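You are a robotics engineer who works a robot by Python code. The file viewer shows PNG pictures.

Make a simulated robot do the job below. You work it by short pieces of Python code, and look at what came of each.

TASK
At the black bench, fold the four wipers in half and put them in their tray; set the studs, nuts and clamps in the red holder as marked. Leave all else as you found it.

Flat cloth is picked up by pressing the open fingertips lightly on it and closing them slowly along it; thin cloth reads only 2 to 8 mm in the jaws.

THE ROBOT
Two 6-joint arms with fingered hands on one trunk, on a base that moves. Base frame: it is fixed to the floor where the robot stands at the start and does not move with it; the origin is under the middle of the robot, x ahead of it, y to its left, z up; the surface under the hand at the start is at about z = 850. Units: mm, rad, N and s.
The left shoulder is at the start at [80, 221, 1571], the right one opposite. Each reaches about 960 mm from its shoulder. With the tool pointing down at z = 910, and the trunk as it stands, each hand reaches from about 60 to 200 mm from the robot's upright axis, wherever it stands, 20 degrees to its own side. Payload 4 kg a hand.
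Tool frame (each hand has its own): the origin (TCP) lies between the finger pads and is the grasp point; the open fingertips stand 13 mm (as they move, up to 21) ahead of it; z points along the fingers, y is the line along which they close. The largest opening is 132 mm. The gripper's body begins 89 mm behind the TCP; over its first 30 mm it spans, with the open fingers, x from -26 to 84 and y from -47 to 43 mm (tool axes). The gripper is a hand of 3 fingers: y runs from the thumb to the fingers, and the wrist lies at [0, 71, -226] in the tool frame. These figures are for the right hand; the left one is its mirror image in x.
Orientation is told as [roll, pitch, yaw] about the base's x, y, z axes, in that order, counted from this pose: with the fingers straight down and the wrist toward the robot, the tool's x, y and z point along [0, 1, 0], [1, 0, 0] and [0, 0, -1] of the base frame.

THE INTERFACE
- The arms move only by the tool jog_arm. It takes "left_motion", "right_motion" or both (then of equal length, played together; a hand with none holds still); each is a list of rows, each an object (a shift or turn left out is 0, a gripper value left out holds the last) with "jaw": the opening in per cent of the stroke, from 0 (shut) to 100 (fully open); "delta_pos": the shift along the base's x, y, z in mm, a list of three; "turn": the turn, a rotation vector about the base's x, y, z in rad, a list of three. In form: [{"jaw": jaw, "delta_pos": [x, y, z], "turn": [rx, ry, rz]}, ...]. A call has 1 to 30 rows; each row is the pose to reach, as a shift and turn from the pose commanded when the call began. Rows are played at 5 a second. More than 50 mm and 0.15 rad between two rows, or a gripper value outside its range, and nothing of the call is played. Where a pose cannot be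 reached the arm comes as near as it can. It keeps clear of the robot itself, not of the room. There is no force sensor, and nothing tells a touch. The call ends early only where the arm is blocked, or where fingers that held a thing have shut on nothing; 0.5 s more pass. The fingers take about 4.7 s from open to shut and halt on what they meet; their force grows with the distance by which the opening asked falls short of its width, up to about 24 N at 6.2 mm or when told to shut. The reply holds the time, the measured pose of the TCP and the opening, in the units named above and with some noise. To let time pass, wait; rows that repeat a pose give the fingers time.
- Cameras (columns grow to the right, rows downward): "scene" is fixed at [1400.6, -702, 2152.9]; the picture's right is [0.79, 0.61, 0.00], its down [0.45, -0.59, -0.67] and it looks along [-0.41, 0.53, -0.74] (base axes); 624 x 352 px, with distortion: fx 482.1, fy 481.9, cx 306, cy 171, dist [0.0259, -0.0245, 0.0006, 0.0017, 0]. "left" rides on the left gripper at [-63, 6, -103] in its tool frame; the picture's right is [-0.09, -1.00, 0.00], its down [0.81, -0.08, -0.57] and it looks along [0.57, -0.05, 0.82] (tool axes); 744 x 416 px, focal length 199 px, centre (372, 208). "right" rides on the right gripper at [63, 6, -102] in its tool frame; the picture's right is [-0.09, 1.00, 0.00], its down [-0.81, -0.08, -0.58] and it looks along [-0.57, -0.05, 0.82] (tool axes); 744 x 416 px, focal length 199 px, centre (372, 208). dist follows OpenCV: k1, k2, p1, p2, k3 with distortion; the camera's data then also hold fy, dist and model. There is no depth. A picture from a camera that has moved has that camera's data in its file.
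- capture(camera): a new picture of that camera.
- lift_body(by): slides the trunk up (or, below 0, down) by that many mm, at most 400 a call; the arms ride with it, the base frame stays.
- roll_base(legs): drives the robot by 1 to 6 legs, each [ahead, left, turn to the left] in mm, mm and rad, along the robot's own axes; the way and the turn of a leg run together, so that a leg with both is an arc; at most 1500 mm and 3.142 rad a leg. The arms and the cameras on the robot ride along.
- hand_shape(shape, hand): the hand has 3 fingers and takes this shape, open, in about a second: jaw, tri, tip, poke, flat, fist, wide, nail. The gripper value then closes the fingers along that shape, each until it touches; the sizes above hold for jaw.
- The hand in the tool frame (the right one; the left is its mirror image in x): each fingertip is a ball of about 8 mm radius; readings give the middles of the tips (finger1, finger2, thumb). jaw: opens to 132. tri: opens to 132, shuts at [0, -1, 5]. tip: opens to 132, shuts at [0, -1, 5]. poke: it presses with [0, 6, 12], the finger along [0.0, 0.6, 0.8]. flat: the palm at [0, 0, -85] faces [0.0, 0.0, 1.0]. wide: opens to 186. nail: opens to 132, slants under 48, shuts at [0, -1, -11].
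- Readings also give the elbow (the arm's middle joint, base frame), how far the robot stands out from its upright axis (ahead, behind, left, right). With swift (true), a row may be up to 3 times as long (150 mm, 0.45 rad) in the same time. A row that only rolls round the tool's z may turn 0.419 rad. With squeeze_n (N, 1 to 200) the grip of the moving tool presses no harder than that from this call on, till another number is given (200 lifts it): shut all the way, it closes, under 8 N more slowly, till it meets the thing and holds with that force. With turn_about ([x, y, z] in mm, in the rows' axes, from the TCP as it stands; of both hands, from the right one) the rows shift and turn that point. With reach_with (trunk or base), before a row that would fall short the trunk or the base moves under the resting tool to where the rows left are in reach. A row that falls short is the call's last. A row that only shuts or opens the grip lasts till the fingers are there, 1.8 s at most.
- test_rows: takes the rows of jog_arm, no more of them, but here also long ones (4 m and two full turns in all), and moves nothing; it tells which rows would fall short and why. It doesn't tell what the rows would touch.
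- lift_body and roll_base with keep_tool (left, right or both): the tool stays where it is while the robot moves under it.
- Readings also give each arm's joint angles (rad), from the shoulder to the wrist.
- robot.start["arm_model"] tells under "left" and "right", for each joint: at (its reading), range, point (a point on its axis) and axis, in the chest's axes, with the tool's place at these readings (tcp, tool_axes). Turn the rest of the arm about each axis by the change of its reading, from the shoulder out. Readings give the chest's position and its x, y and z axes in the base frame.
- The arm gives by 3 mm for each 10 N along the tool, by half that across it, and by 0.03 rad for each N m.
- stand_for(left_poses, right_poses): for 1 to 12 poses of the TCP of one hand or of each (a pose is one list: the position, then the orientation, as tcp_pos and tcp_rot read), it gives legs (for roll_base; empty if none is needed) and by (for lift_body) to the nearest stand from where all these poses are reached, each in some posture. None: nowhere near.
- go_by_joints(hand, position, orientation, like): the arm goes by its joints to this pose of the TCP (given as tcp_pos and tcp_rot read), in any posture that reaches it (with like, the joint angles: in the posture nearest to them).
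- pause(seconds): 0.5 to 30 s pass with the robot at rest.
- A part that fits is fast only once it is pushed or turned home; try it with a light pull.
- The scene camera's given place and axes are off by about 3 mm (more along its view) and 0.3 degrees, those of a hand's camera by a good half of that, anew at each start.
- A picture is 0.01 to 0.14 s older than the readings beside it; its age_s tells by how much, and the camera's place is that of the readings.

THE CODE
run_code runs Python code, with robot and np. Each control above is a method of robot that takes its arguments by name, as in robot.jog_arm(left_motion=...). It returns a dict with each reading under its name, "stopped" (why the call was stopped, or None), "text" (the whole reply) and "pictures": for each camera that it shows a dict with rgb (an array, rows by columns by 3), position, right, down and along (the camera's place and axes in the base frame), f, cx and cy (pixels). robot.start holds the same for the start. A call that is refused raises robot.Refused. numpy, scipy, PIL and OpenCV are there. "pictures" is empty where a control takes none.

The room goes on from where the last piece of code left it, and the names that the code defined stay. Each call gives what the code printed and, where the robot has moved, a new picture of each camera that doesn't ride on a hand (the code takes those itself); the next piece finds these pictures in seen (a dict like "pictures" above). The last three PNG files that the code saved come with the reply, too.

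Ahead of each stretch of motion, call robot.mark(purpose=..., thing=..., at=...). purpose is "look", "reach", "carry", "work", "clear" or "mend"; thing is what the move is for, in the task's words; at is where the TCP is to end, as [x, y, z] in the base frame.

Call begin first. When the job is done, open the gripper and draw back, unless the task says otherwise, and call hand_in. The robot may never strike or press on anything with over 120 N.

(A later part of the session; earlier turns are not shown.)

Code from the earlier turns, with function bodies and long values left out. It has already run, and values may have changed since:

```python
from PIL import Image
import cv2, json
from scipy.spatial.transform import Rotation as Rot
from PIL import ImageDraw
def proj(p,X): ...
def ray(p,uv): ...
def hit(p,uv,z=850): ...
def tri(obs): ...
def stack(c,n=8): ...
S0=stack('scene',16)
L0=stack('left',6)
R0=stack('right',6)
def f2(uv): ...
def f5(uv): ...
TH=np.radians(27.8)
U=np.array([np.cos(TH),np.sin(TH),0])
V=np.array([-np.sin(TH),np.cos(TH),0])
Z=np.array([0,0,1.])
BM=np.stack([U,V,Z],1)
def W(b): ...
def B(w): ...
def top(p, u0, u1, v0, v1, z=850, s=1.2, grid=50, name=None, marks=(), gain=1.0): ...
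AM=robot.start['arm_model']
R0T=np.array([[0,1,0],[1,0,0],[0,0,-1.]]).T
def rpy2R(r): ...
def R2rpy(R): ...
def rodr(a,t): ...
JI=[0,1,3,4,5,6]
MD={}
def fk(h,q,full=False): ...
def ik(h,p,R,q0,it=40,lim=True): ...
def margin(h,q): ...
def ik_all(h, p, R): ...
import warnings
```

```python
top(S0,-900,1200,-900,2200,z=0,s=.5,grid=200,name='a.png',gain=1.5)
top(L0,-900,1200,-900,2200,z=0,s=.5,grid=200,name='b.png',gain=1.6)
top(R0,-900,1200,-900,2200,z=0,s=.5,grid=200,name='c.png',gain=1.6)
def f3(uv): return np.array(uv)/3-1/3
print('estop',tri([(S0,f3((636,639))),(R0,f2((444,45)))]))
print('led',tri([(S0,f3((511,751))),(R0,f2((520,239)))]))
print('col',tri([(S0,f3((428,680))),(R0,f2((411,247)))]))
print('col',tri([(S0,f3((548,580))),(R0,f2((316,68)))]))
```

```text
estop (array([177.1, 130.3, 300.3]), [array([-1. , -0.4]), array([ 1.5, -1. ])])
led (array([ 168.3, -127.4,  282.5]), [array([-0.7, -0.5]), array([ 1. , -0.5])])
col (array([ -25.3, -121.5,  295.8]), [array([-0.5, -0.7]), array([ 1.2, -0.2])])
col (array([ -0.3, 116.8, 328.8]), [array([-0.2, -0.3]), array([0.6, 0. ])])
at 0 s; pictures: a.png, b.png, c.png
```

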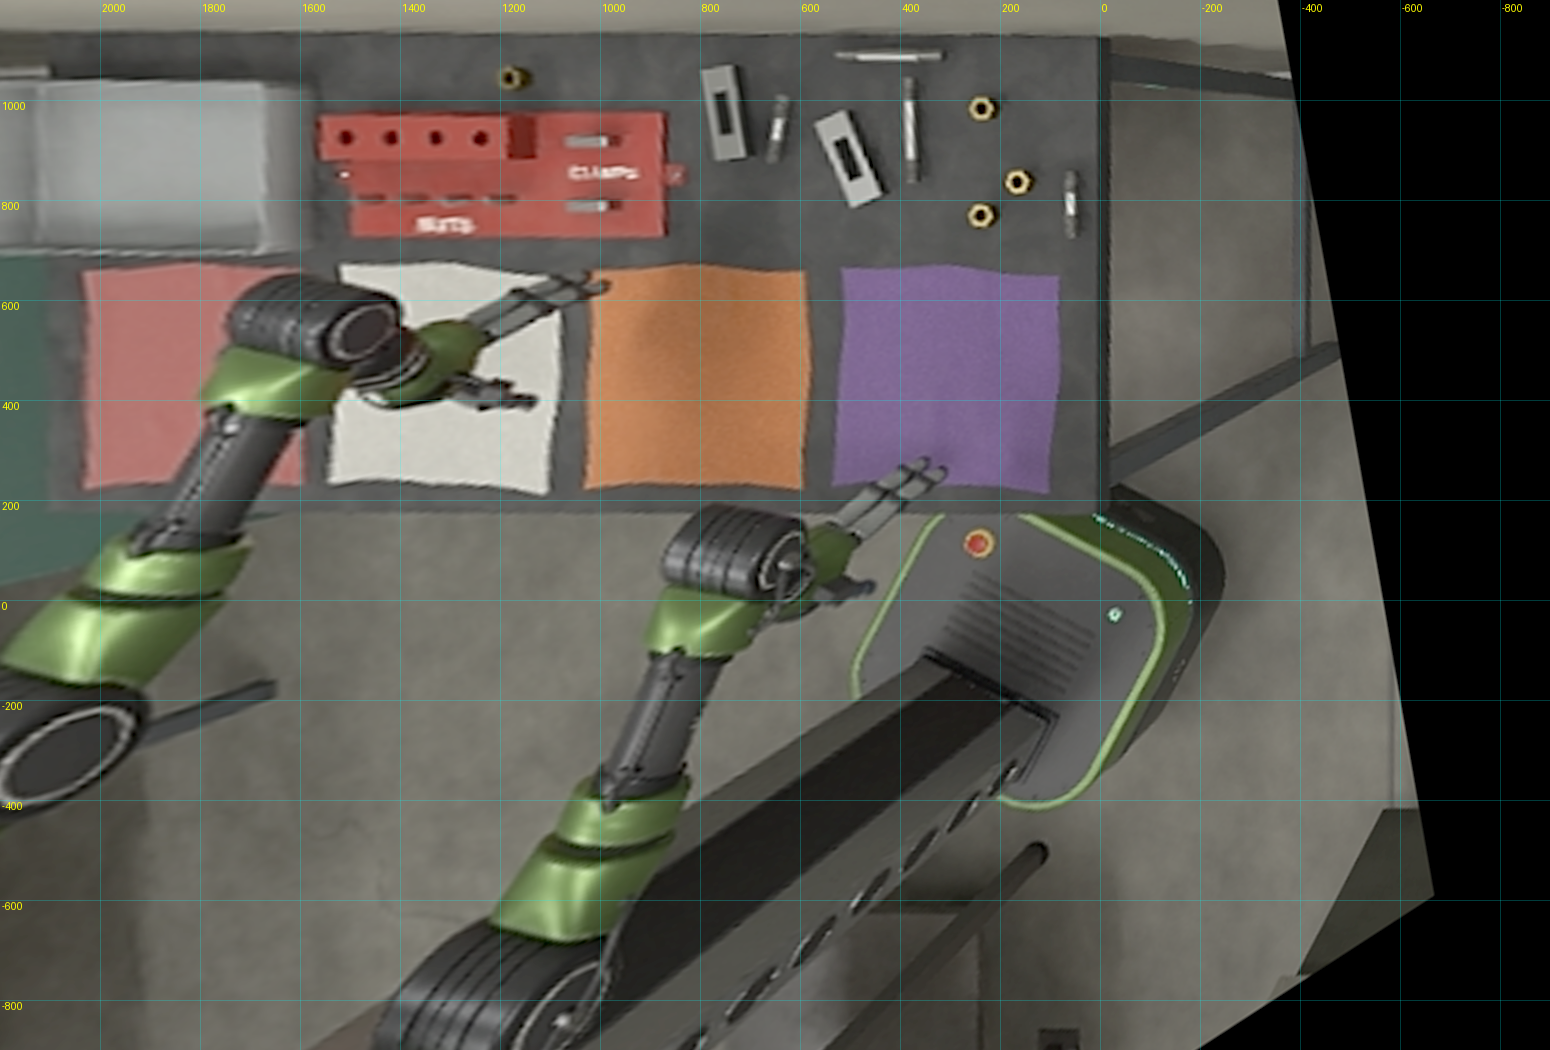

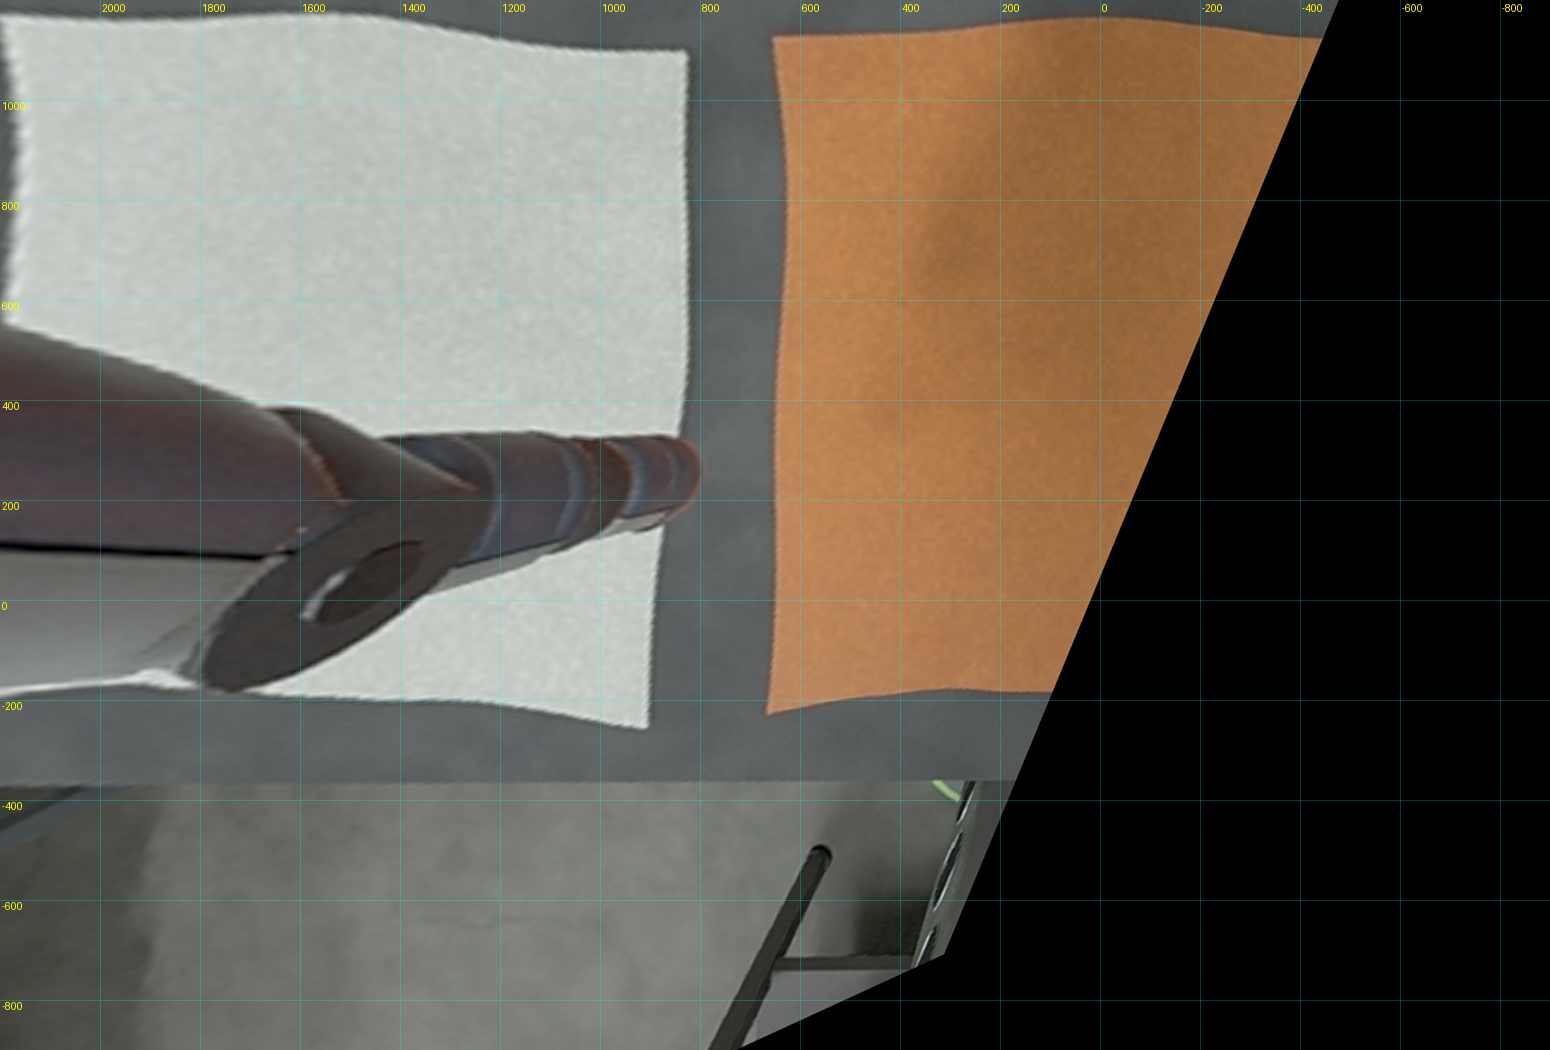

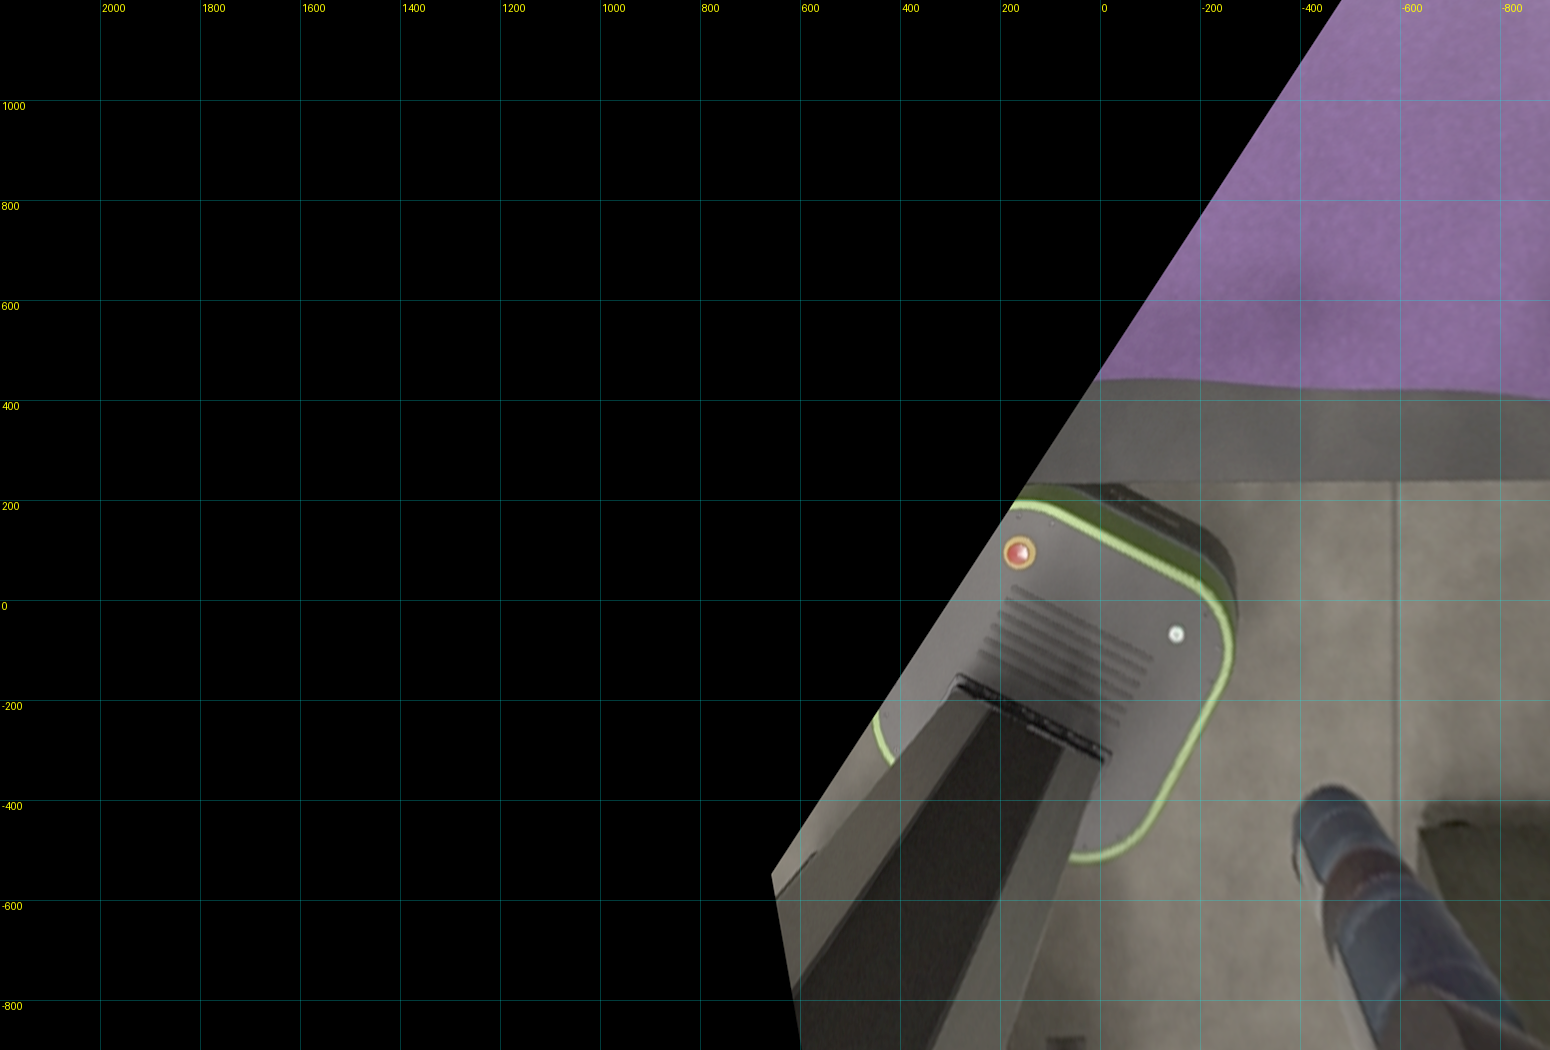

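```python
def line2(p,uv):
    d=B(ray(p,uv));o=B(p['position']);return o[:2],d[:2]/np.linalg.norm(d[:2])
def isect(a,b):
    t=np.linalg.solve(np.stack([a[1],-b[1]],1),b[0]-a[0]);return a[0]+t[0]*a[1]
print('green front edge',isect(line2(S0,f3((822,60))),line2(L0,f2((1185,740)))))
for i in range(4):
    r=robot.capture(camera='left'); print({k:v for k,v in r.items() if k not in('pictures','text')}, r['pictures']['left']['position'])
print(r['text'])
for cz in [1420,1380,1340]:
  for x,z in [(430,863),(430,1080),(600,1000),(750,875),(750,950)]:
    print(cz,x,z,[np.round(q,2).tolist() for q in ik_all('right',np.array([x-5,-105,z-cz]),rpy2R([0,0,np.pi]))])
```

```text
green front edge [438.8 594.9]
{'stopped': None, 'taken': ''} [ 592.6  282.9 1056.4]
{'stopped': None, 'taken': ''} [ 592.6  282.9 1056.4]
{'stopped': None, 'taken': ''} [ 592.6  282.9 1056.4]
{'stopped': None, 'taken': ''} [ 592.6  282.9 1056.4]
taken
1420 430 863 [[-0.4, -0.21, 2.01, -0.27, -1.16, -2.72]]
1420 430 1080 [[-0.4, 0.09, 2.42, -0.26, -1.85, -2.9]]
1420 600 1000 [[-0.25, 0.32, 1.81, -0.16, -1.45, -2.92]]
1420 750 875 [[-0.19, 0.7, 0.8, -0.17, -0.83, -2.88]]
1420 750 950 [[-0.19, 0.68, 1.05, -0.14, -1.06, -2.92]]
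1380 430 863 [[-0.4, -0.19, 2.11, -0.26, -1.28, -2.75]]
1380 430 1080 [[-0.4, 0.19, 2.46, -0.27, -1.99, -2.94]]
1380 600 1000 [[-0.25, 0.37, 1.86, -0.16, -1.55, -2.94]]
1380 750 875 [[-0.19, 0.68, 0.95, -0.15, -0.96, -2.91]]
1380 750 950 [[-0.19, 0.7, 1.14, -0.13, -1.16, -2.94]]
1340 430 863 [[-0.4, -0.15, 2.2, -0.25, -1.4, -2.79]]
1340 430 1080 []
1340 600 1000 [[-0.25, 0.43, 1.9, -0.16, -1.65, -2.96]]
1340 750 875 [[-0.19, 0.69, 1.07, -0.14, -1.07, -2.93]]
1340 750 950 [[-0.19, 0.73, 1.21, -0.13, -1.26, -2.95]]
at 0 s; pictures: none, as the robot has not moved
```

```python
ST={'r':robot.start}
def upd(r):
    if 'left_tcp_pos' in r: ST['r']=r
    return r
def pose(h): r=ST['r']; return np.array(r[h+'_tcp_pos'],float),rpy2R(r[h+'_tcp_rot'])
def show(r=None):
    r=r or ST['r']
    print('t',r['time'],'stopped',r['stopped'])
    for h in('left','right'):
        rr=np.array(r[h+'_tcp_rot'])-[0,0,TH]
        Rb=BM.T@rpy2R(r[h+'_tcp_rot'])
        print(' ',h,B(r[h+'_tcp_pos']),'rpy',np.degrees(R2rpy(Rb)),'open',r[h+'_opening'],'q',np.round(np.array(r[h+'_joint angles'])[JI],2).tolist())
    x,y,t=r['robot x, y, heading']; print('  base',B([x,y,0])[:2],'hd %.2f'%np.degrees(t-TH),'chest',B(r['chest position']))
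def leg_to(u,v,hd=0):
    x,y,t=ST['r']['robot x, y, heading']
    d=W([u,v,0])[:2]-[x,y]; c,s=np.cos(t),np.sin(t); d=np.array([c*d[0]+s*d[1],-s*d[0]+c*d[1]])
    a=TH+np.radians(hd)-t
    if abs(a)>1e-4:
        M=np.array([[np.sin(a),np.cos(a)-1],[1-np.cos(a),np.sin(a)]])/a; d=np.linalg.solve(M,d)
    return [float(d[0]),float(d[1]),float(a)]
robot.mark(purpose='reach',thing='orange wiper',at=W([620,-26,863]).tolist())
r=upd(robot.roll_base(legs=[leg_to(170,-26)])); print(r['text']); show()
L1=stack('left',6);R1=stack('right',6)
Image.fromarray(L1['rgb']).resize((1488,832),Image.LANCZOS).save('l.png')
Image.fromarray(R1['rgb']).resize((1488,832),Image.LANCZOS).save('r.png')
```

```text
time: 2.0
left_tcp_pos: [517.8, 631.4, 956.0]
left_tcp_rot: [0.002, 0.0, 0.483]
left_opening: 131.9
left_shape: jaw
left_fingertips: [[-11.9, 73.9, 5.3], [12.3, 74.7, 5.0], [-0.5, -75.0, 4.7]]
left_joint angles: [0.213, 0.672, 0.0, 0.654, -0.152, -2.007, -0.229]
left_elbow: [332.0, 456.0, 1302.0]
right_tcp_pos: [710.9, 248.4, 955.4]
right_tcp_rot: [0.007, 0.002, 0.484]
right_opening: 131.9
right_shape: jaw
right_fingertips: [[12.8, 74.0, 5.6], [-11.6, 73.8, 5.7], [-0.1, -75.3, 4.4]]
right_joint angles: [-0.236, 0.649, 0.0, 0.695, 0.173, -2.023, 0.255]
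right_elbow: [529.0, 66.0, 1295.0]
trunk travel left (down, up): [-824.0, 16.0]
robot x, y, heading: [160.1, 56.1, 0.488]
stands out: [710.0, 290.0, 390.0, 310.0]
chest position: [163.9, 54.6, 1571.2]
chest axes: [[0.8848, 0.4659, -0.0008], [-0.4659, 0.8848, 0.0005], [0.0009, 0.0, 1.0]]
t 2.0 stopped None
  left [752.5 317.  956. ] rpy [ 0.1  0.  -0.1] open 131.9 q [0.21, 0.67, 0.65, -0.15, -2.01, -0.23]
  right [ 744.7 -111.8  955.4] rpy [ 0.4  0.1 -0.1] open 131.9 q [-0.24, 0.65, 0.7, 0.17, -2.02, 0.26]
  base [167.8 -25. ] hd 0.16 chest [ 170.4  -28.1 1571.2]
at 2 s; pictures: scene, l.png, r.png
```

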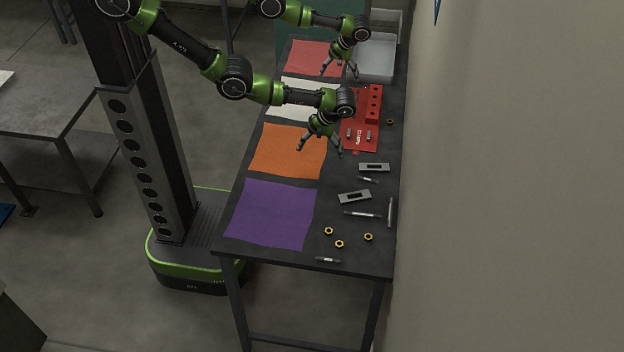

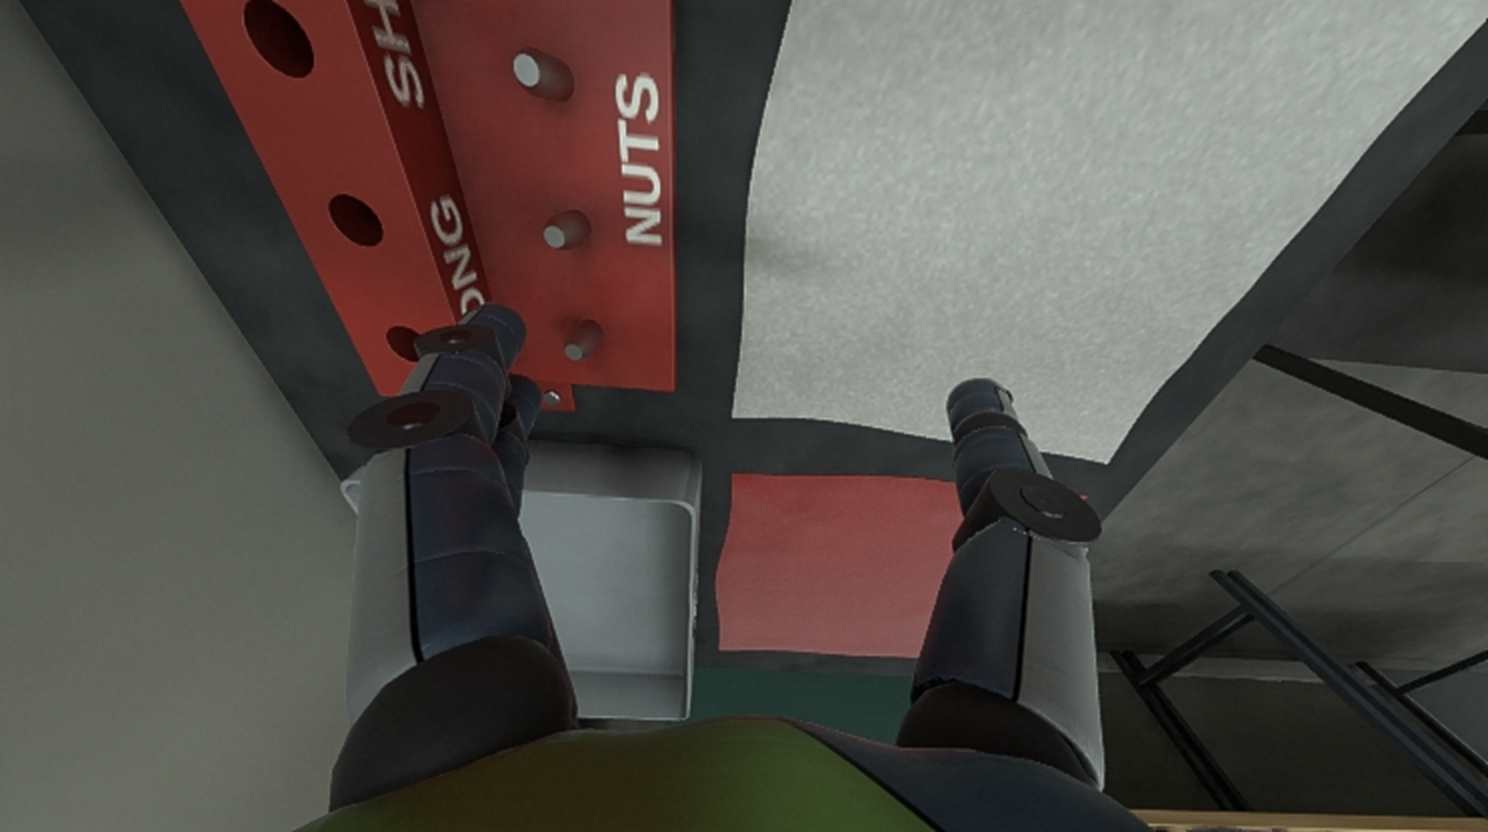

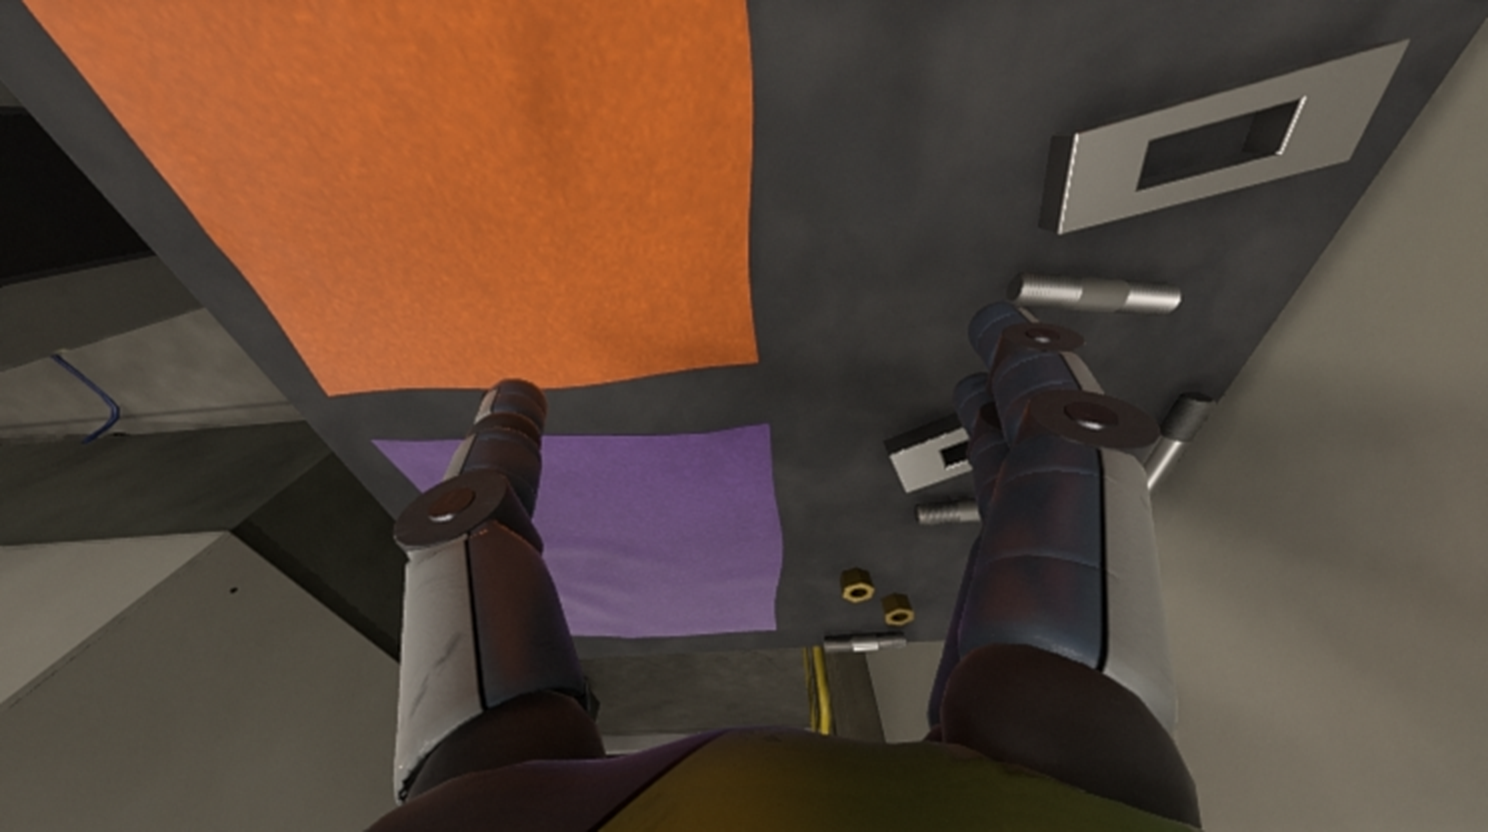

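```python
def T(name,obs):
    X,e=tri(obs); print(name,B(X),[x.tolist() for x in e]); return B(X)
T('white far-left',[(L0,f2((815,643))),(L1,f2((733,417)))])
T('pink far-right',[(L0,f2((831,660))),(L1,f2((733,474)))])
T('holder FL',[(L0,f2((776,644))),(L1,f2((674,390)))])
T('purple far-right',[(R0,f2((1402,175))),(R1,f2((776,629)))])
T('clamp c1',[(L0,f2((186,205))),(R1,f2((1060,233)))])
T('clamp c2',[(L0,f2((280,280))),(R1,f2((1076,134)))])
T('clamp c3',[(L0,f2((181,384))),(R1,f2((1409,40)))])
T('clamp c4',[(L0,f2((94,330))),(R1,f2((1350,160)))])
T('clamp b2',[(L0,f2((305,270))),(R1,f2((1052,138)))])
T('hole2',[(L0,f2((591,637))),(L1,f2((279,38)))])
T('hole3',[(L0,f2((624,664))),(L1,f2((356,220)))])
T('peg2',[(L0,f2((669,614))),(L1,f2((527,70)))])
T('peg3',[(L0,f2((697,644))),(L1,f2((557,236)))])
T('peg4',[(L0,f2((721,667))),(L1,f2((574,352)))])
top(L1,430,1080,150,850,name='a.png',s=1.6)
top(R1,430,1080,-550,150,name='b.png',s=1.6)
top(L1,700,1080,350,850,name='c.png',s=2.4,z=905,gain=1.3)
```

```text
white far-left [752.4 397.1 855.7] [[-0.0, -0.0], [0.1, 0.0]]
pink far-right [748.7 448.7 852.1] [[0.0, -0.0], [-0.0, -0.0]]
holder FL [788.7 379.2 857.9] [[0.0, -0.0], [-0.1, -0.0]]
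purple far-right [ 744.3 -460.   849.1] [[-1.5, -0.2], [0.2, 0.5]]
clamp c1 [888.5 -96.4 863.1] [[-0.4, -0.5], [0.2, -0.5]]
clamp c2 [880.5 -59.2 865.2] [[-0.3, -0.4], [0.3, -0.6]]
clamp c3 [986.  -42.  866.7] [[-0.1, -0.3], [0.6, -0.6]]
clamp c4 [997.  -79.  863.2] [[-0.1, -0.1], [0.2, -0.2]]
clamp b2 [880.4 -60.2 851.2] [[-0.4, -0.6], [0.4, -0.8]]
hole2 [905.6 242.1 890. ] [[0.5, -0.4], [-2.2, -0.8]]
hole3 [905.4 293.4 890.7] [[0.6, -0.4], [-2.0, -0.4]]
peg2 [832.3 242.4 885.6] [[0.5, -0.2], [-1.5, -0.8]]
peg3 [831.4 292.7 887.1] [[0.8, -0.3], [-1.9, -0.7]]
peg4 [832.7 344.9 885.5] [[0.5, -0.1], [-1.0, -0.3]]
at 2 s; pictures: a.png, b.png, c.png
```

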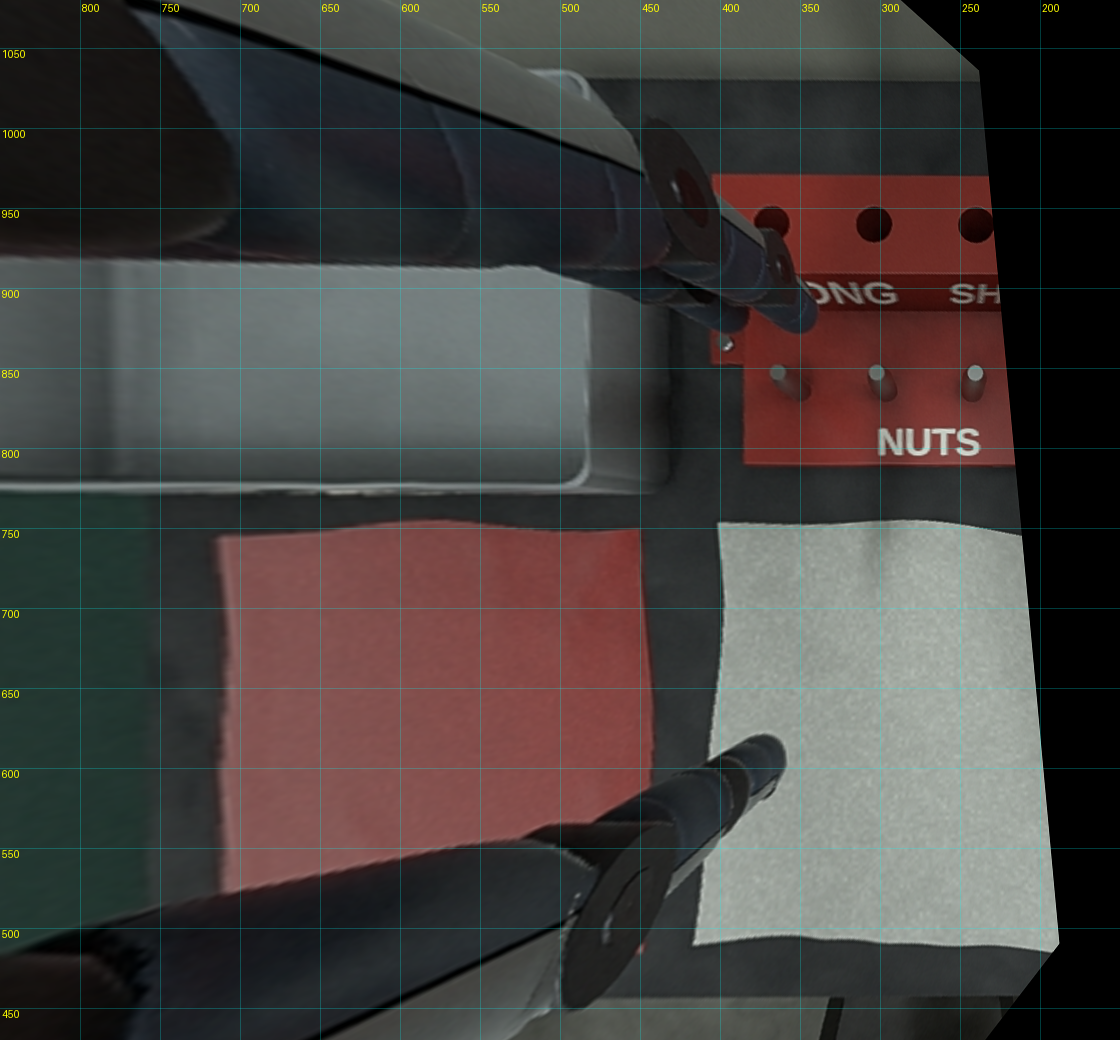

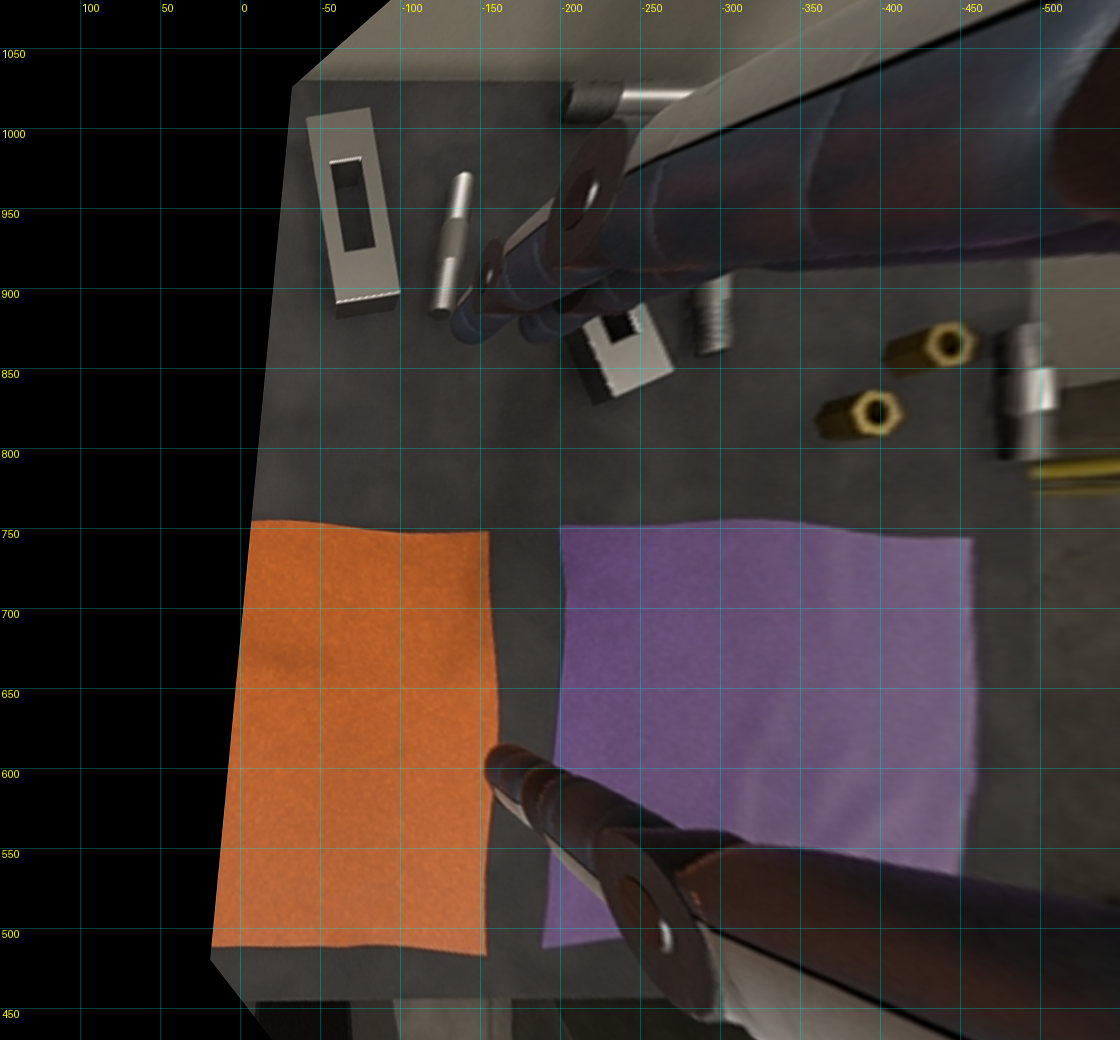

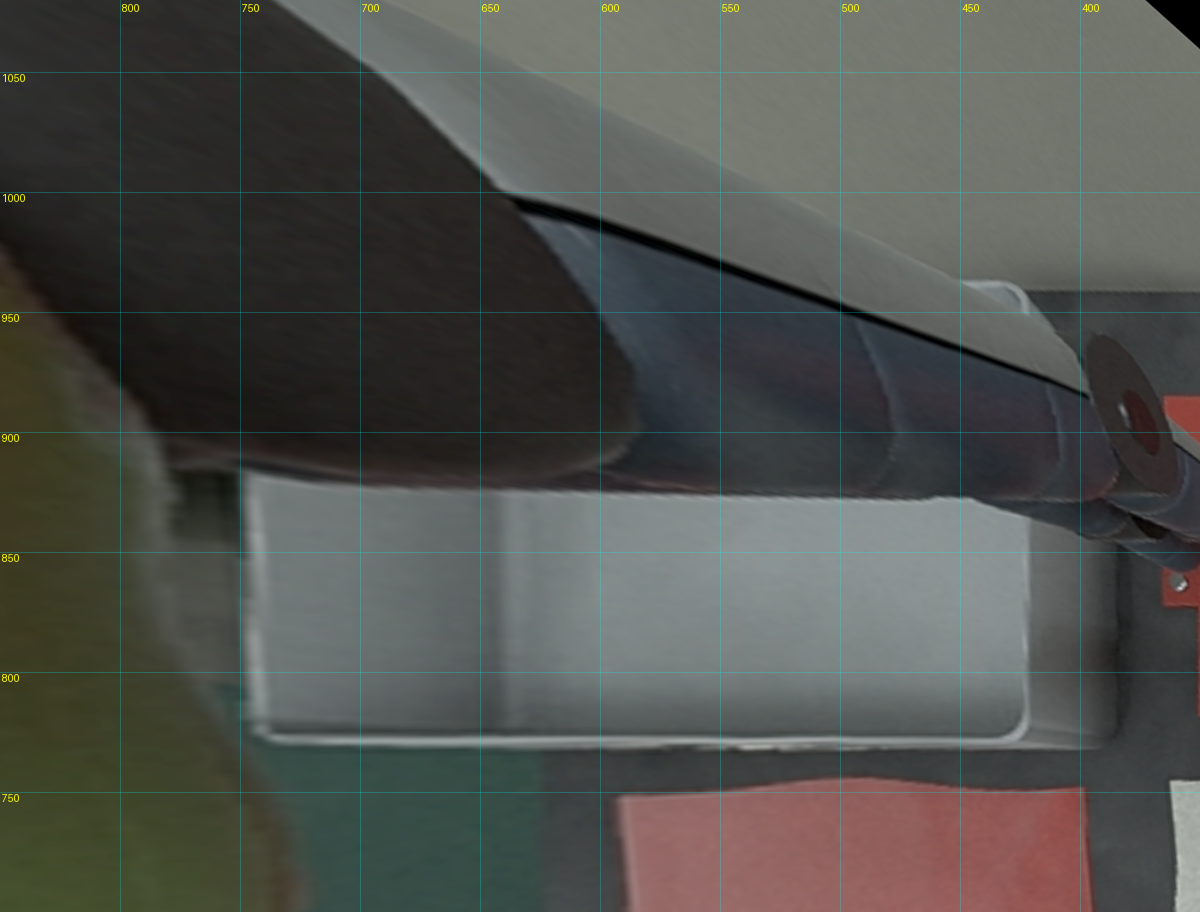

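```python
from scipy.spatial.transform import Slerp
def RB(roll=0,pitch=0,yaw=0): return BM@rpy2R(np.radians([roll,pitch,yaw]))
CMD={}
def sync(hs=('left','right')):
    for h in hs: CMD[h]=pose(h)
def rows_of(h,path):
    p0,R0_=CMD[h]; out=[]
    for p,R,j in path:
        d={'delta_pos':[float(x) for x in (p-p0)],'turn':[float(x) for x in Rot.from_matrix(R@R0_.T).as_rotvec()]}
        if j is not None: d['jaw']=float(np.clip(j,0,100))
        out.append(d)
    return out
def chest():
    r=ST['r']; return np.array(r['chest position']),np.array(r['chest axes']).T
def sim(h,path,q0=None,ch=None,verbose=True):
    c,A=ch or chest(); q=np.array(ST['r'][h+'_joint angles'])[JI] if q0 is None else np.array(q0); qs=[];worst=0;st=0
    for p,R,j in path:
        q1,e=ik(h,A.T@(p-c),A.T@R,q); st=max(st,np.abs(q1-q).max()); q=q1; qs.append(q); worst=max(worst,e)
    qs=np.array(qs); mg=np.array([margin(h,q) for q in qs]).min(0)
    if verbose: print(h,'err %.4f'%worst,'maxstep %.2f'%st,'margins',np.round(mg,2).tolist(),'end',np.round(qs[-1],2).tolist(),'min|j6| %.2f'%np.abs(qs[:,4]).min())
    return qs,worst
def play(left=None,right=None,test=False,quiet=False,**kw):
    n=len(left or right); r=None
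    for i in range(0,n,30):
        a={}
        if left: a['left_motion']=rows_of('left',left[i:i+30])
        if right: a['right_motion']=rows_of('right',right[i:i+30])
        if test: t=robot.test_rows(**a); print(t['text']); return t
        r=upd(robot.jog_arm(**a,**kw))
        if r['stopped']:
            print('STOPPED',r['stopped']); sync([h for h,x in(('left',left),('right',right)) if x]); break
        if left: CMD['left']=left[i:i+30][-1][:2]
        if right: CMD['right']=right[i:i+30][-1][:2]
    if not quiet: show(r)
    return r
def ease(n,a=.25):
    t=np.linspace(0,1,400); v=np.minimum(1,np.minimum(t/a+.15,(1-t)/a+.15)); s=np.r_[0,np.cumsum((v[1:]+v[:-1])/2)]; s/=s[-1]
    return np.interp(np.arange(1,n+1)/n,t,s)
sync()
def turnpath(h,end,sgn,n=27):
    p0=B(CMD[h][0]); out=[]
    for s in ease(n,.15):
        p=p0+(np.array(end)-p0)*np.array([s,s**1.6 if h=='left' else s**.7,s**2])
        out.append((W(p),RB(0,0,sgn*179.9*s),100-62*s))
    return out
pl=turnpath('left',[620,76,930],-1); pr=turnpath('right',[620,-130,930],1)
sim('left',pl);sim('right',pr)
play(pl,pr,test=True)
```

```text
left err 0.0000 maxstep 0.12 margins [1.5, 1.01, 0.57, 2.17, 0.01, 0.33] end [-0.37, -0.15, 1.71, -0.29, -0.92, -2.67] min|j6| 0.92
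right err 0.0910 maxstep 0.14 margins [1.41, 1.01, 0.61, 2.16, 0.0, 0.34] end [-0.38, -0.14, 1.71, -0.3, -0.93, -2.66] min|j6| 0.93
right hand would fall short: row 2, 3, 4, 5, 6, 7, 8, 9, 10, 11, 12, 13 (row 2: joint 5 at its end (1 is at the shoulder); short by 4.0 mm and 0.07 rad; another posture of the arm reaches the last pose; with reach_with the robot looks for a place from which the rows are in reach)
left fingertips at the last pose, as now bent (base frame): [[443.0, 333.0, 924.0], [454.0, 312.0, 924.0], [580.0, 392.0, 926.0]]
right fingertips at the last pose, as now bent (base frame): [[550.0, 130.0, 925.0], [539.0, 151.0, 925.0], [676.0, 210.0, 926.0]]
at 2 s; pictures: scene
```

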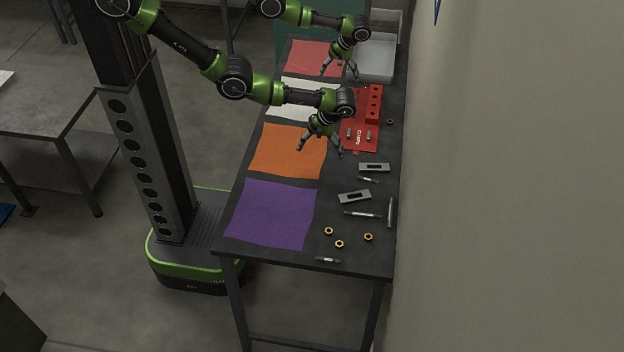

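```python
def RT(yaw,lean=0,side=0):
    # yaw about vertical (bench axes), then lean: fingers point toward +u; side: fingers point toward +v
    return BM@Rot.from_rotvec([np.radians(side),-np.radians(lean),0]).as_matrix()@rpy2R([0,0,np.radians(yaw)])
def turnpath(h,end,sgn,n=28):
    p0=B(CMD[h][0]); out=[]
    for s in ease(n,.15):
        p=p0+(np.array(end)-p0)*np.array([s**1.3,s**1.6 if h=='left' else s,s**2])
        out.append((W(p),RT(sgn*180*s,9*np.sin(np.pi*s**.6)),100-62*s))
    return out
pl=turnpath('left',[620,76,930],-1); pr=turnpath('right',[619,-130,930],1)
sim('left',pl);sim('right',pr)
t=play(pl,pr,test=True)
if 'short' not in t['text']:
    robot.mark(purpose='reach',thing='orange wiper',at=W([620,-130,863]).tolist())
    r=play(pl,pr); print(r['left_fingertips'],r['right_fingertips'])
    L2=stack('left',4);R2=stack('right',4)
    Image.fromarray(L2['rgb']).resize((1488,832),Image.LANCZOS).save('l.png')
    Image.fromarray(R2['rgb']).resize((1488,832),Image.LANCZOS).save('r.png')
```

```text
left err 0.0000 maxstep 0.11 margins [1.5, 1.01, 0.65, 2.15, 0.02, 0.33] end [-0.37, -0.15, 1.71, -0.29, -0.92, -2.68] min|j6| 0.92
right err 0.0353 maxstep 0.15 margins [1.4, 1.01, 0.68, 2.12, 0.0, 0.34] end [-0.38, -0.15, 1.71, -0.3, -0.93, -2.66] min|j6| 0.93
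right hand would fall short: row 2, 3, 4, 5, 6, 7, 8, 28 (row 2: joint 5 at its end (1 is at the shoulder); short by 3.0 mm and 0.07 rad; another posture of the arm reaches the last pose; with reach_with the robot looks for a place from which the rows are in reach)
left fingertips at the last pose, as now bent (base frame): [[443.0, 333.0, 924.0], [454.0, 312.0, 924.0], [580.0, 392.0, 926.0]]
right fingertips at the last pose, as now bent (base frame): [[549.0, 129.0, 925.0], [538.0, 150.0, 925.0], [675.0, 209.0, 926.0]]
at 2 s; pictures: scene
```

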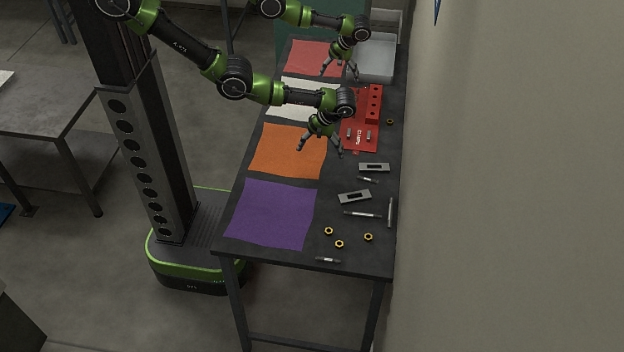

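```python
WR=np.array([0,70.7,-225.6])
def turnpath(h,end,sgn,n=28):
    p0,R_=CMD[h]; w0=B(p0+R_@WR); w1=B(W(end)+RT(180)@WR); out=[]
    for s in ease(n,.15):
        R=RT(sgn*180*s,5*np.sin(np.pi*s**.7))
        w=w0+(w1-w0)*np.array([s**1.7,s**1.3 if h=='left' else s,s])
        out.append((W(w)-R@WR,R,100-62*s))
    return out
for vl,vr in [(76,-130),(82,-136),(90,-144)]:
    pl=turnpath('left',[620,vl,930],-1); pr=turnpath('right',[619,vr,930],1)
    sim('left',pl);sim('right',pr)
    t=play(pl,pr,test=True)
print(np.array([B(p[0]) for p in pr])[::3]);print(np.array([B(p[0]) for p in pl])[::3])
```

```text
left err 0.0000 maxstep 0.11 margins [1.5, 1.01, 0.55, 2.16, 0.05, 0.33] end [-0.37, -0.15, 1.71, -0.29, -0.92, -2.68] min|j6| 0.92
right err 0.0000 maxstep 0.13 margins [1.49, 1.01, 0.6, 2.14, 0.02, 0.34] end [-0.38, -0.15, 1.71, -0.3, -0.93, -2.66] min|j6| 0.93
right hand would fall short: row 28 (row 28: joint 5 at its end (1 is at the shoulder); short by 5.0 mm and 4.328 rad; another posture of the arm reaches the last pose; with reach_with the robot looks for a place from which the rows are in reach)
left fingertips at the last pose, as now bent (base frame): [[443.0, 333.0, 924.0], [454.0, 312.0, 924.0], [580.0, 392.0, 926.0]]
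right fingertips at the last pose, as now bent (base frame): [[549.0, 129.0, 925.0], [538.0, 150.0, 925.0], [675.0, 209.0, 926.0]]
left err 0.0000 maxstep 0.11 margins [1.52, 1.0, 0.55, 2.16, 0.05, 0.3] end [-0.35, -0.15, 1.72, -0.28, -0.92, -2.7] min|j6| 0.92
right err 0.0000 maxstep 0.13 margins [1.51, 1.0, 0.6, 2.14, 0.02, 0.32] end [-0.36, -0.15, 1.72, -0.29, -0.92, -2.68] min|j6| 0.92
right hand would fall short: row 28 (row 28: joint 5 at its end (1 is at the shoulder); short by 5.0 mm and 4.328 rad; another posture of the arm reaches the last pose; with reach_with the robot looks for a place from which the rows are in reach)
left fingertips at the last pose, as now bent (base frame): [[440.0, 338.0, 924.0], [451.0, 317.0, 924.0], [577.0, 397.0, 926.0]]
right fingertips at the last pose, as now bent (base frame): [[552.0, 124.0, 925.0], [541.0, 145.0, 925.0], [678.0, 204.0, 926.0]]
left err 0.0000 maxstep 0.11 margins [1.54, 0.99, 0.55, 2.16, 0.05, 0.28] end [-0.32, -0.16, 1.72, -0.26, -0.91, -2.73] min|j6| 0.91
right err 0.0000 maxstep 0.13 margins [1.53, 0.99, 0.6, 2.14, 0.02, 0.29] end [-0.34, -0.16, 1.72, -0.27, -0.91, -2.71] min|j6| 0.91
right hand would fall short: row 28 (row 28: joint 5 at its end (1 is at the shoulder); short by 5.0 mm and 4.311 rad; another posture of the arm reaches the last pose; with reach_with the robot looks for a place from which the rows are in reach)
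left fingertips at the last pose, as now bent (base frame): [[436.0, 345.0, 924.0], [447.0, 324.0, 924.0], [573.0, 404.0, 926.0]]
right fingertips at the last pose, as now bent (base frame): [[555.0, 117.0, 925.0], [544.0, 138.0, 925.0], [682.0, 197.0, 926.0]]
[[ 747.7 -116.2  954.2]
 [ 754.9 -138.3  949.6]
 [ 758.6 -165.2  946.2]
 [ 758.7 -185.8  944.6]
 [ 754.6 -197.7  943.7]
 [ 743.9 -199.7  942.5]
 [ 724.  -192.   940.2]
 [ 692.2 -176.3  936.7]
 [ 647.5 -155.6  932.4]
 [ 619.  -144.   930. ]]
[[755.  318.2 954.9]
 [762.1 326.9 950.3]
 [765.4 329.9 946.8]
 [765.1 322.7 945.1]
 [760.3 304.1 944.1]
 [748.7 273.3 942.8]
 [727.9 231.1 940.5]
 [695.  179.2 936.9]
 [649.1 121.2 932.4]
 [620.   90.  930. ]]
at 2 s; pictures: scene
```

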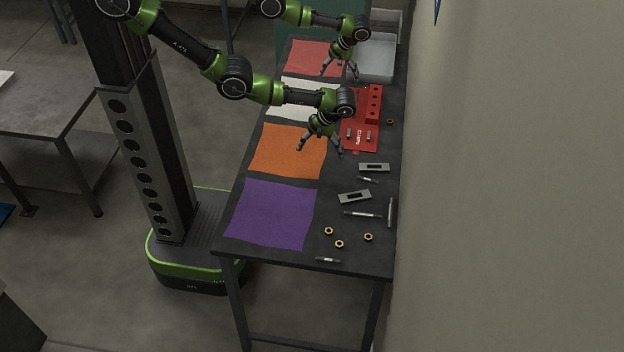

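```python
def rows_of(h,path):
    p0,R0_=CMD[h]; out=[]; prev=np.zeros(3)
    for p,R,j in path:
        rv=Rot.from_matrix(R@R0_.T).as_rotvec(); n=np.linalg.norm(rv)
        if n>1:
            alt=rv-2*np.pi*rv/n
            if np.linalg.norm(alt-prev)<np.linalg.norm(rv-prev): rv=alt
        prev=rv
        d={'delta_pos':[float(x) for x in (p-p0)],'turn':[float(x) for x in rv]}
        if j is not None: d['jaw']=float(np.clip(j,0,100))
        out.append(d)
    return out
def save2(p,n): Image.fromarray(p['rgb']).resize((1488,832),Image.LANCZOS).save(n)
pl=turnpath('left',[620,76,930],-1); pr=turnpath('right',[619,-130,930],1)
t=play(pl,pr,test=True)
if 'short' not in t['text']:
    robot.mark(purpose='reach',thing='orange wiper',at=W([620,-130,863]).tolist())
    r=play(pl,pr); print(r['left_fingertips'],r['right_fingertips'])
    L2=stack('left',4);R2=stack('right',4); save2(L2,'l.png');save2(R2,'r.png')
```

```text
every row is in reach
left fingertips at the last pose, as now bent (base frame): [[443.0, 333.0, 924.0], [454.0, 312.0, 924.0], [580.0, 392.0, 926.0]]
right fingertips at the last pose, as now bent (base frame): [[549.0, 129.0, 925.0], [538.0, 150.0, 925.0], [675.0, 209.0, 926.0]]
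t 8.7 stopped None
  left [621.3  76.  929. ] rpy [  -0.2   -0.1 -180. ] open 50.3 q [-0.38, -0.15, 1.72, -0.3, -0.93, -2.66]
  right [ 620.3 -129.9  929.6] rpy [  0.    0.1 179.8] open 50.0 q [-0.38, -0.16, 1.72, -0.31, -0.92, -2.66]
  base [168.1 -25. ] hd 0.16 chest [ 171.5  -27.4 1571.1]
[[-12.0, 32.8, 5.3], [12.0, 33.2, 4.4], [0.0, -33.6, 4.2]] [[12.4, 33.2, 5.6], [-12.2, 32.4, 4.5], [0.0, -34.6, 3.9]]
at 9 s; pictures: scene, l.png, r.png
```

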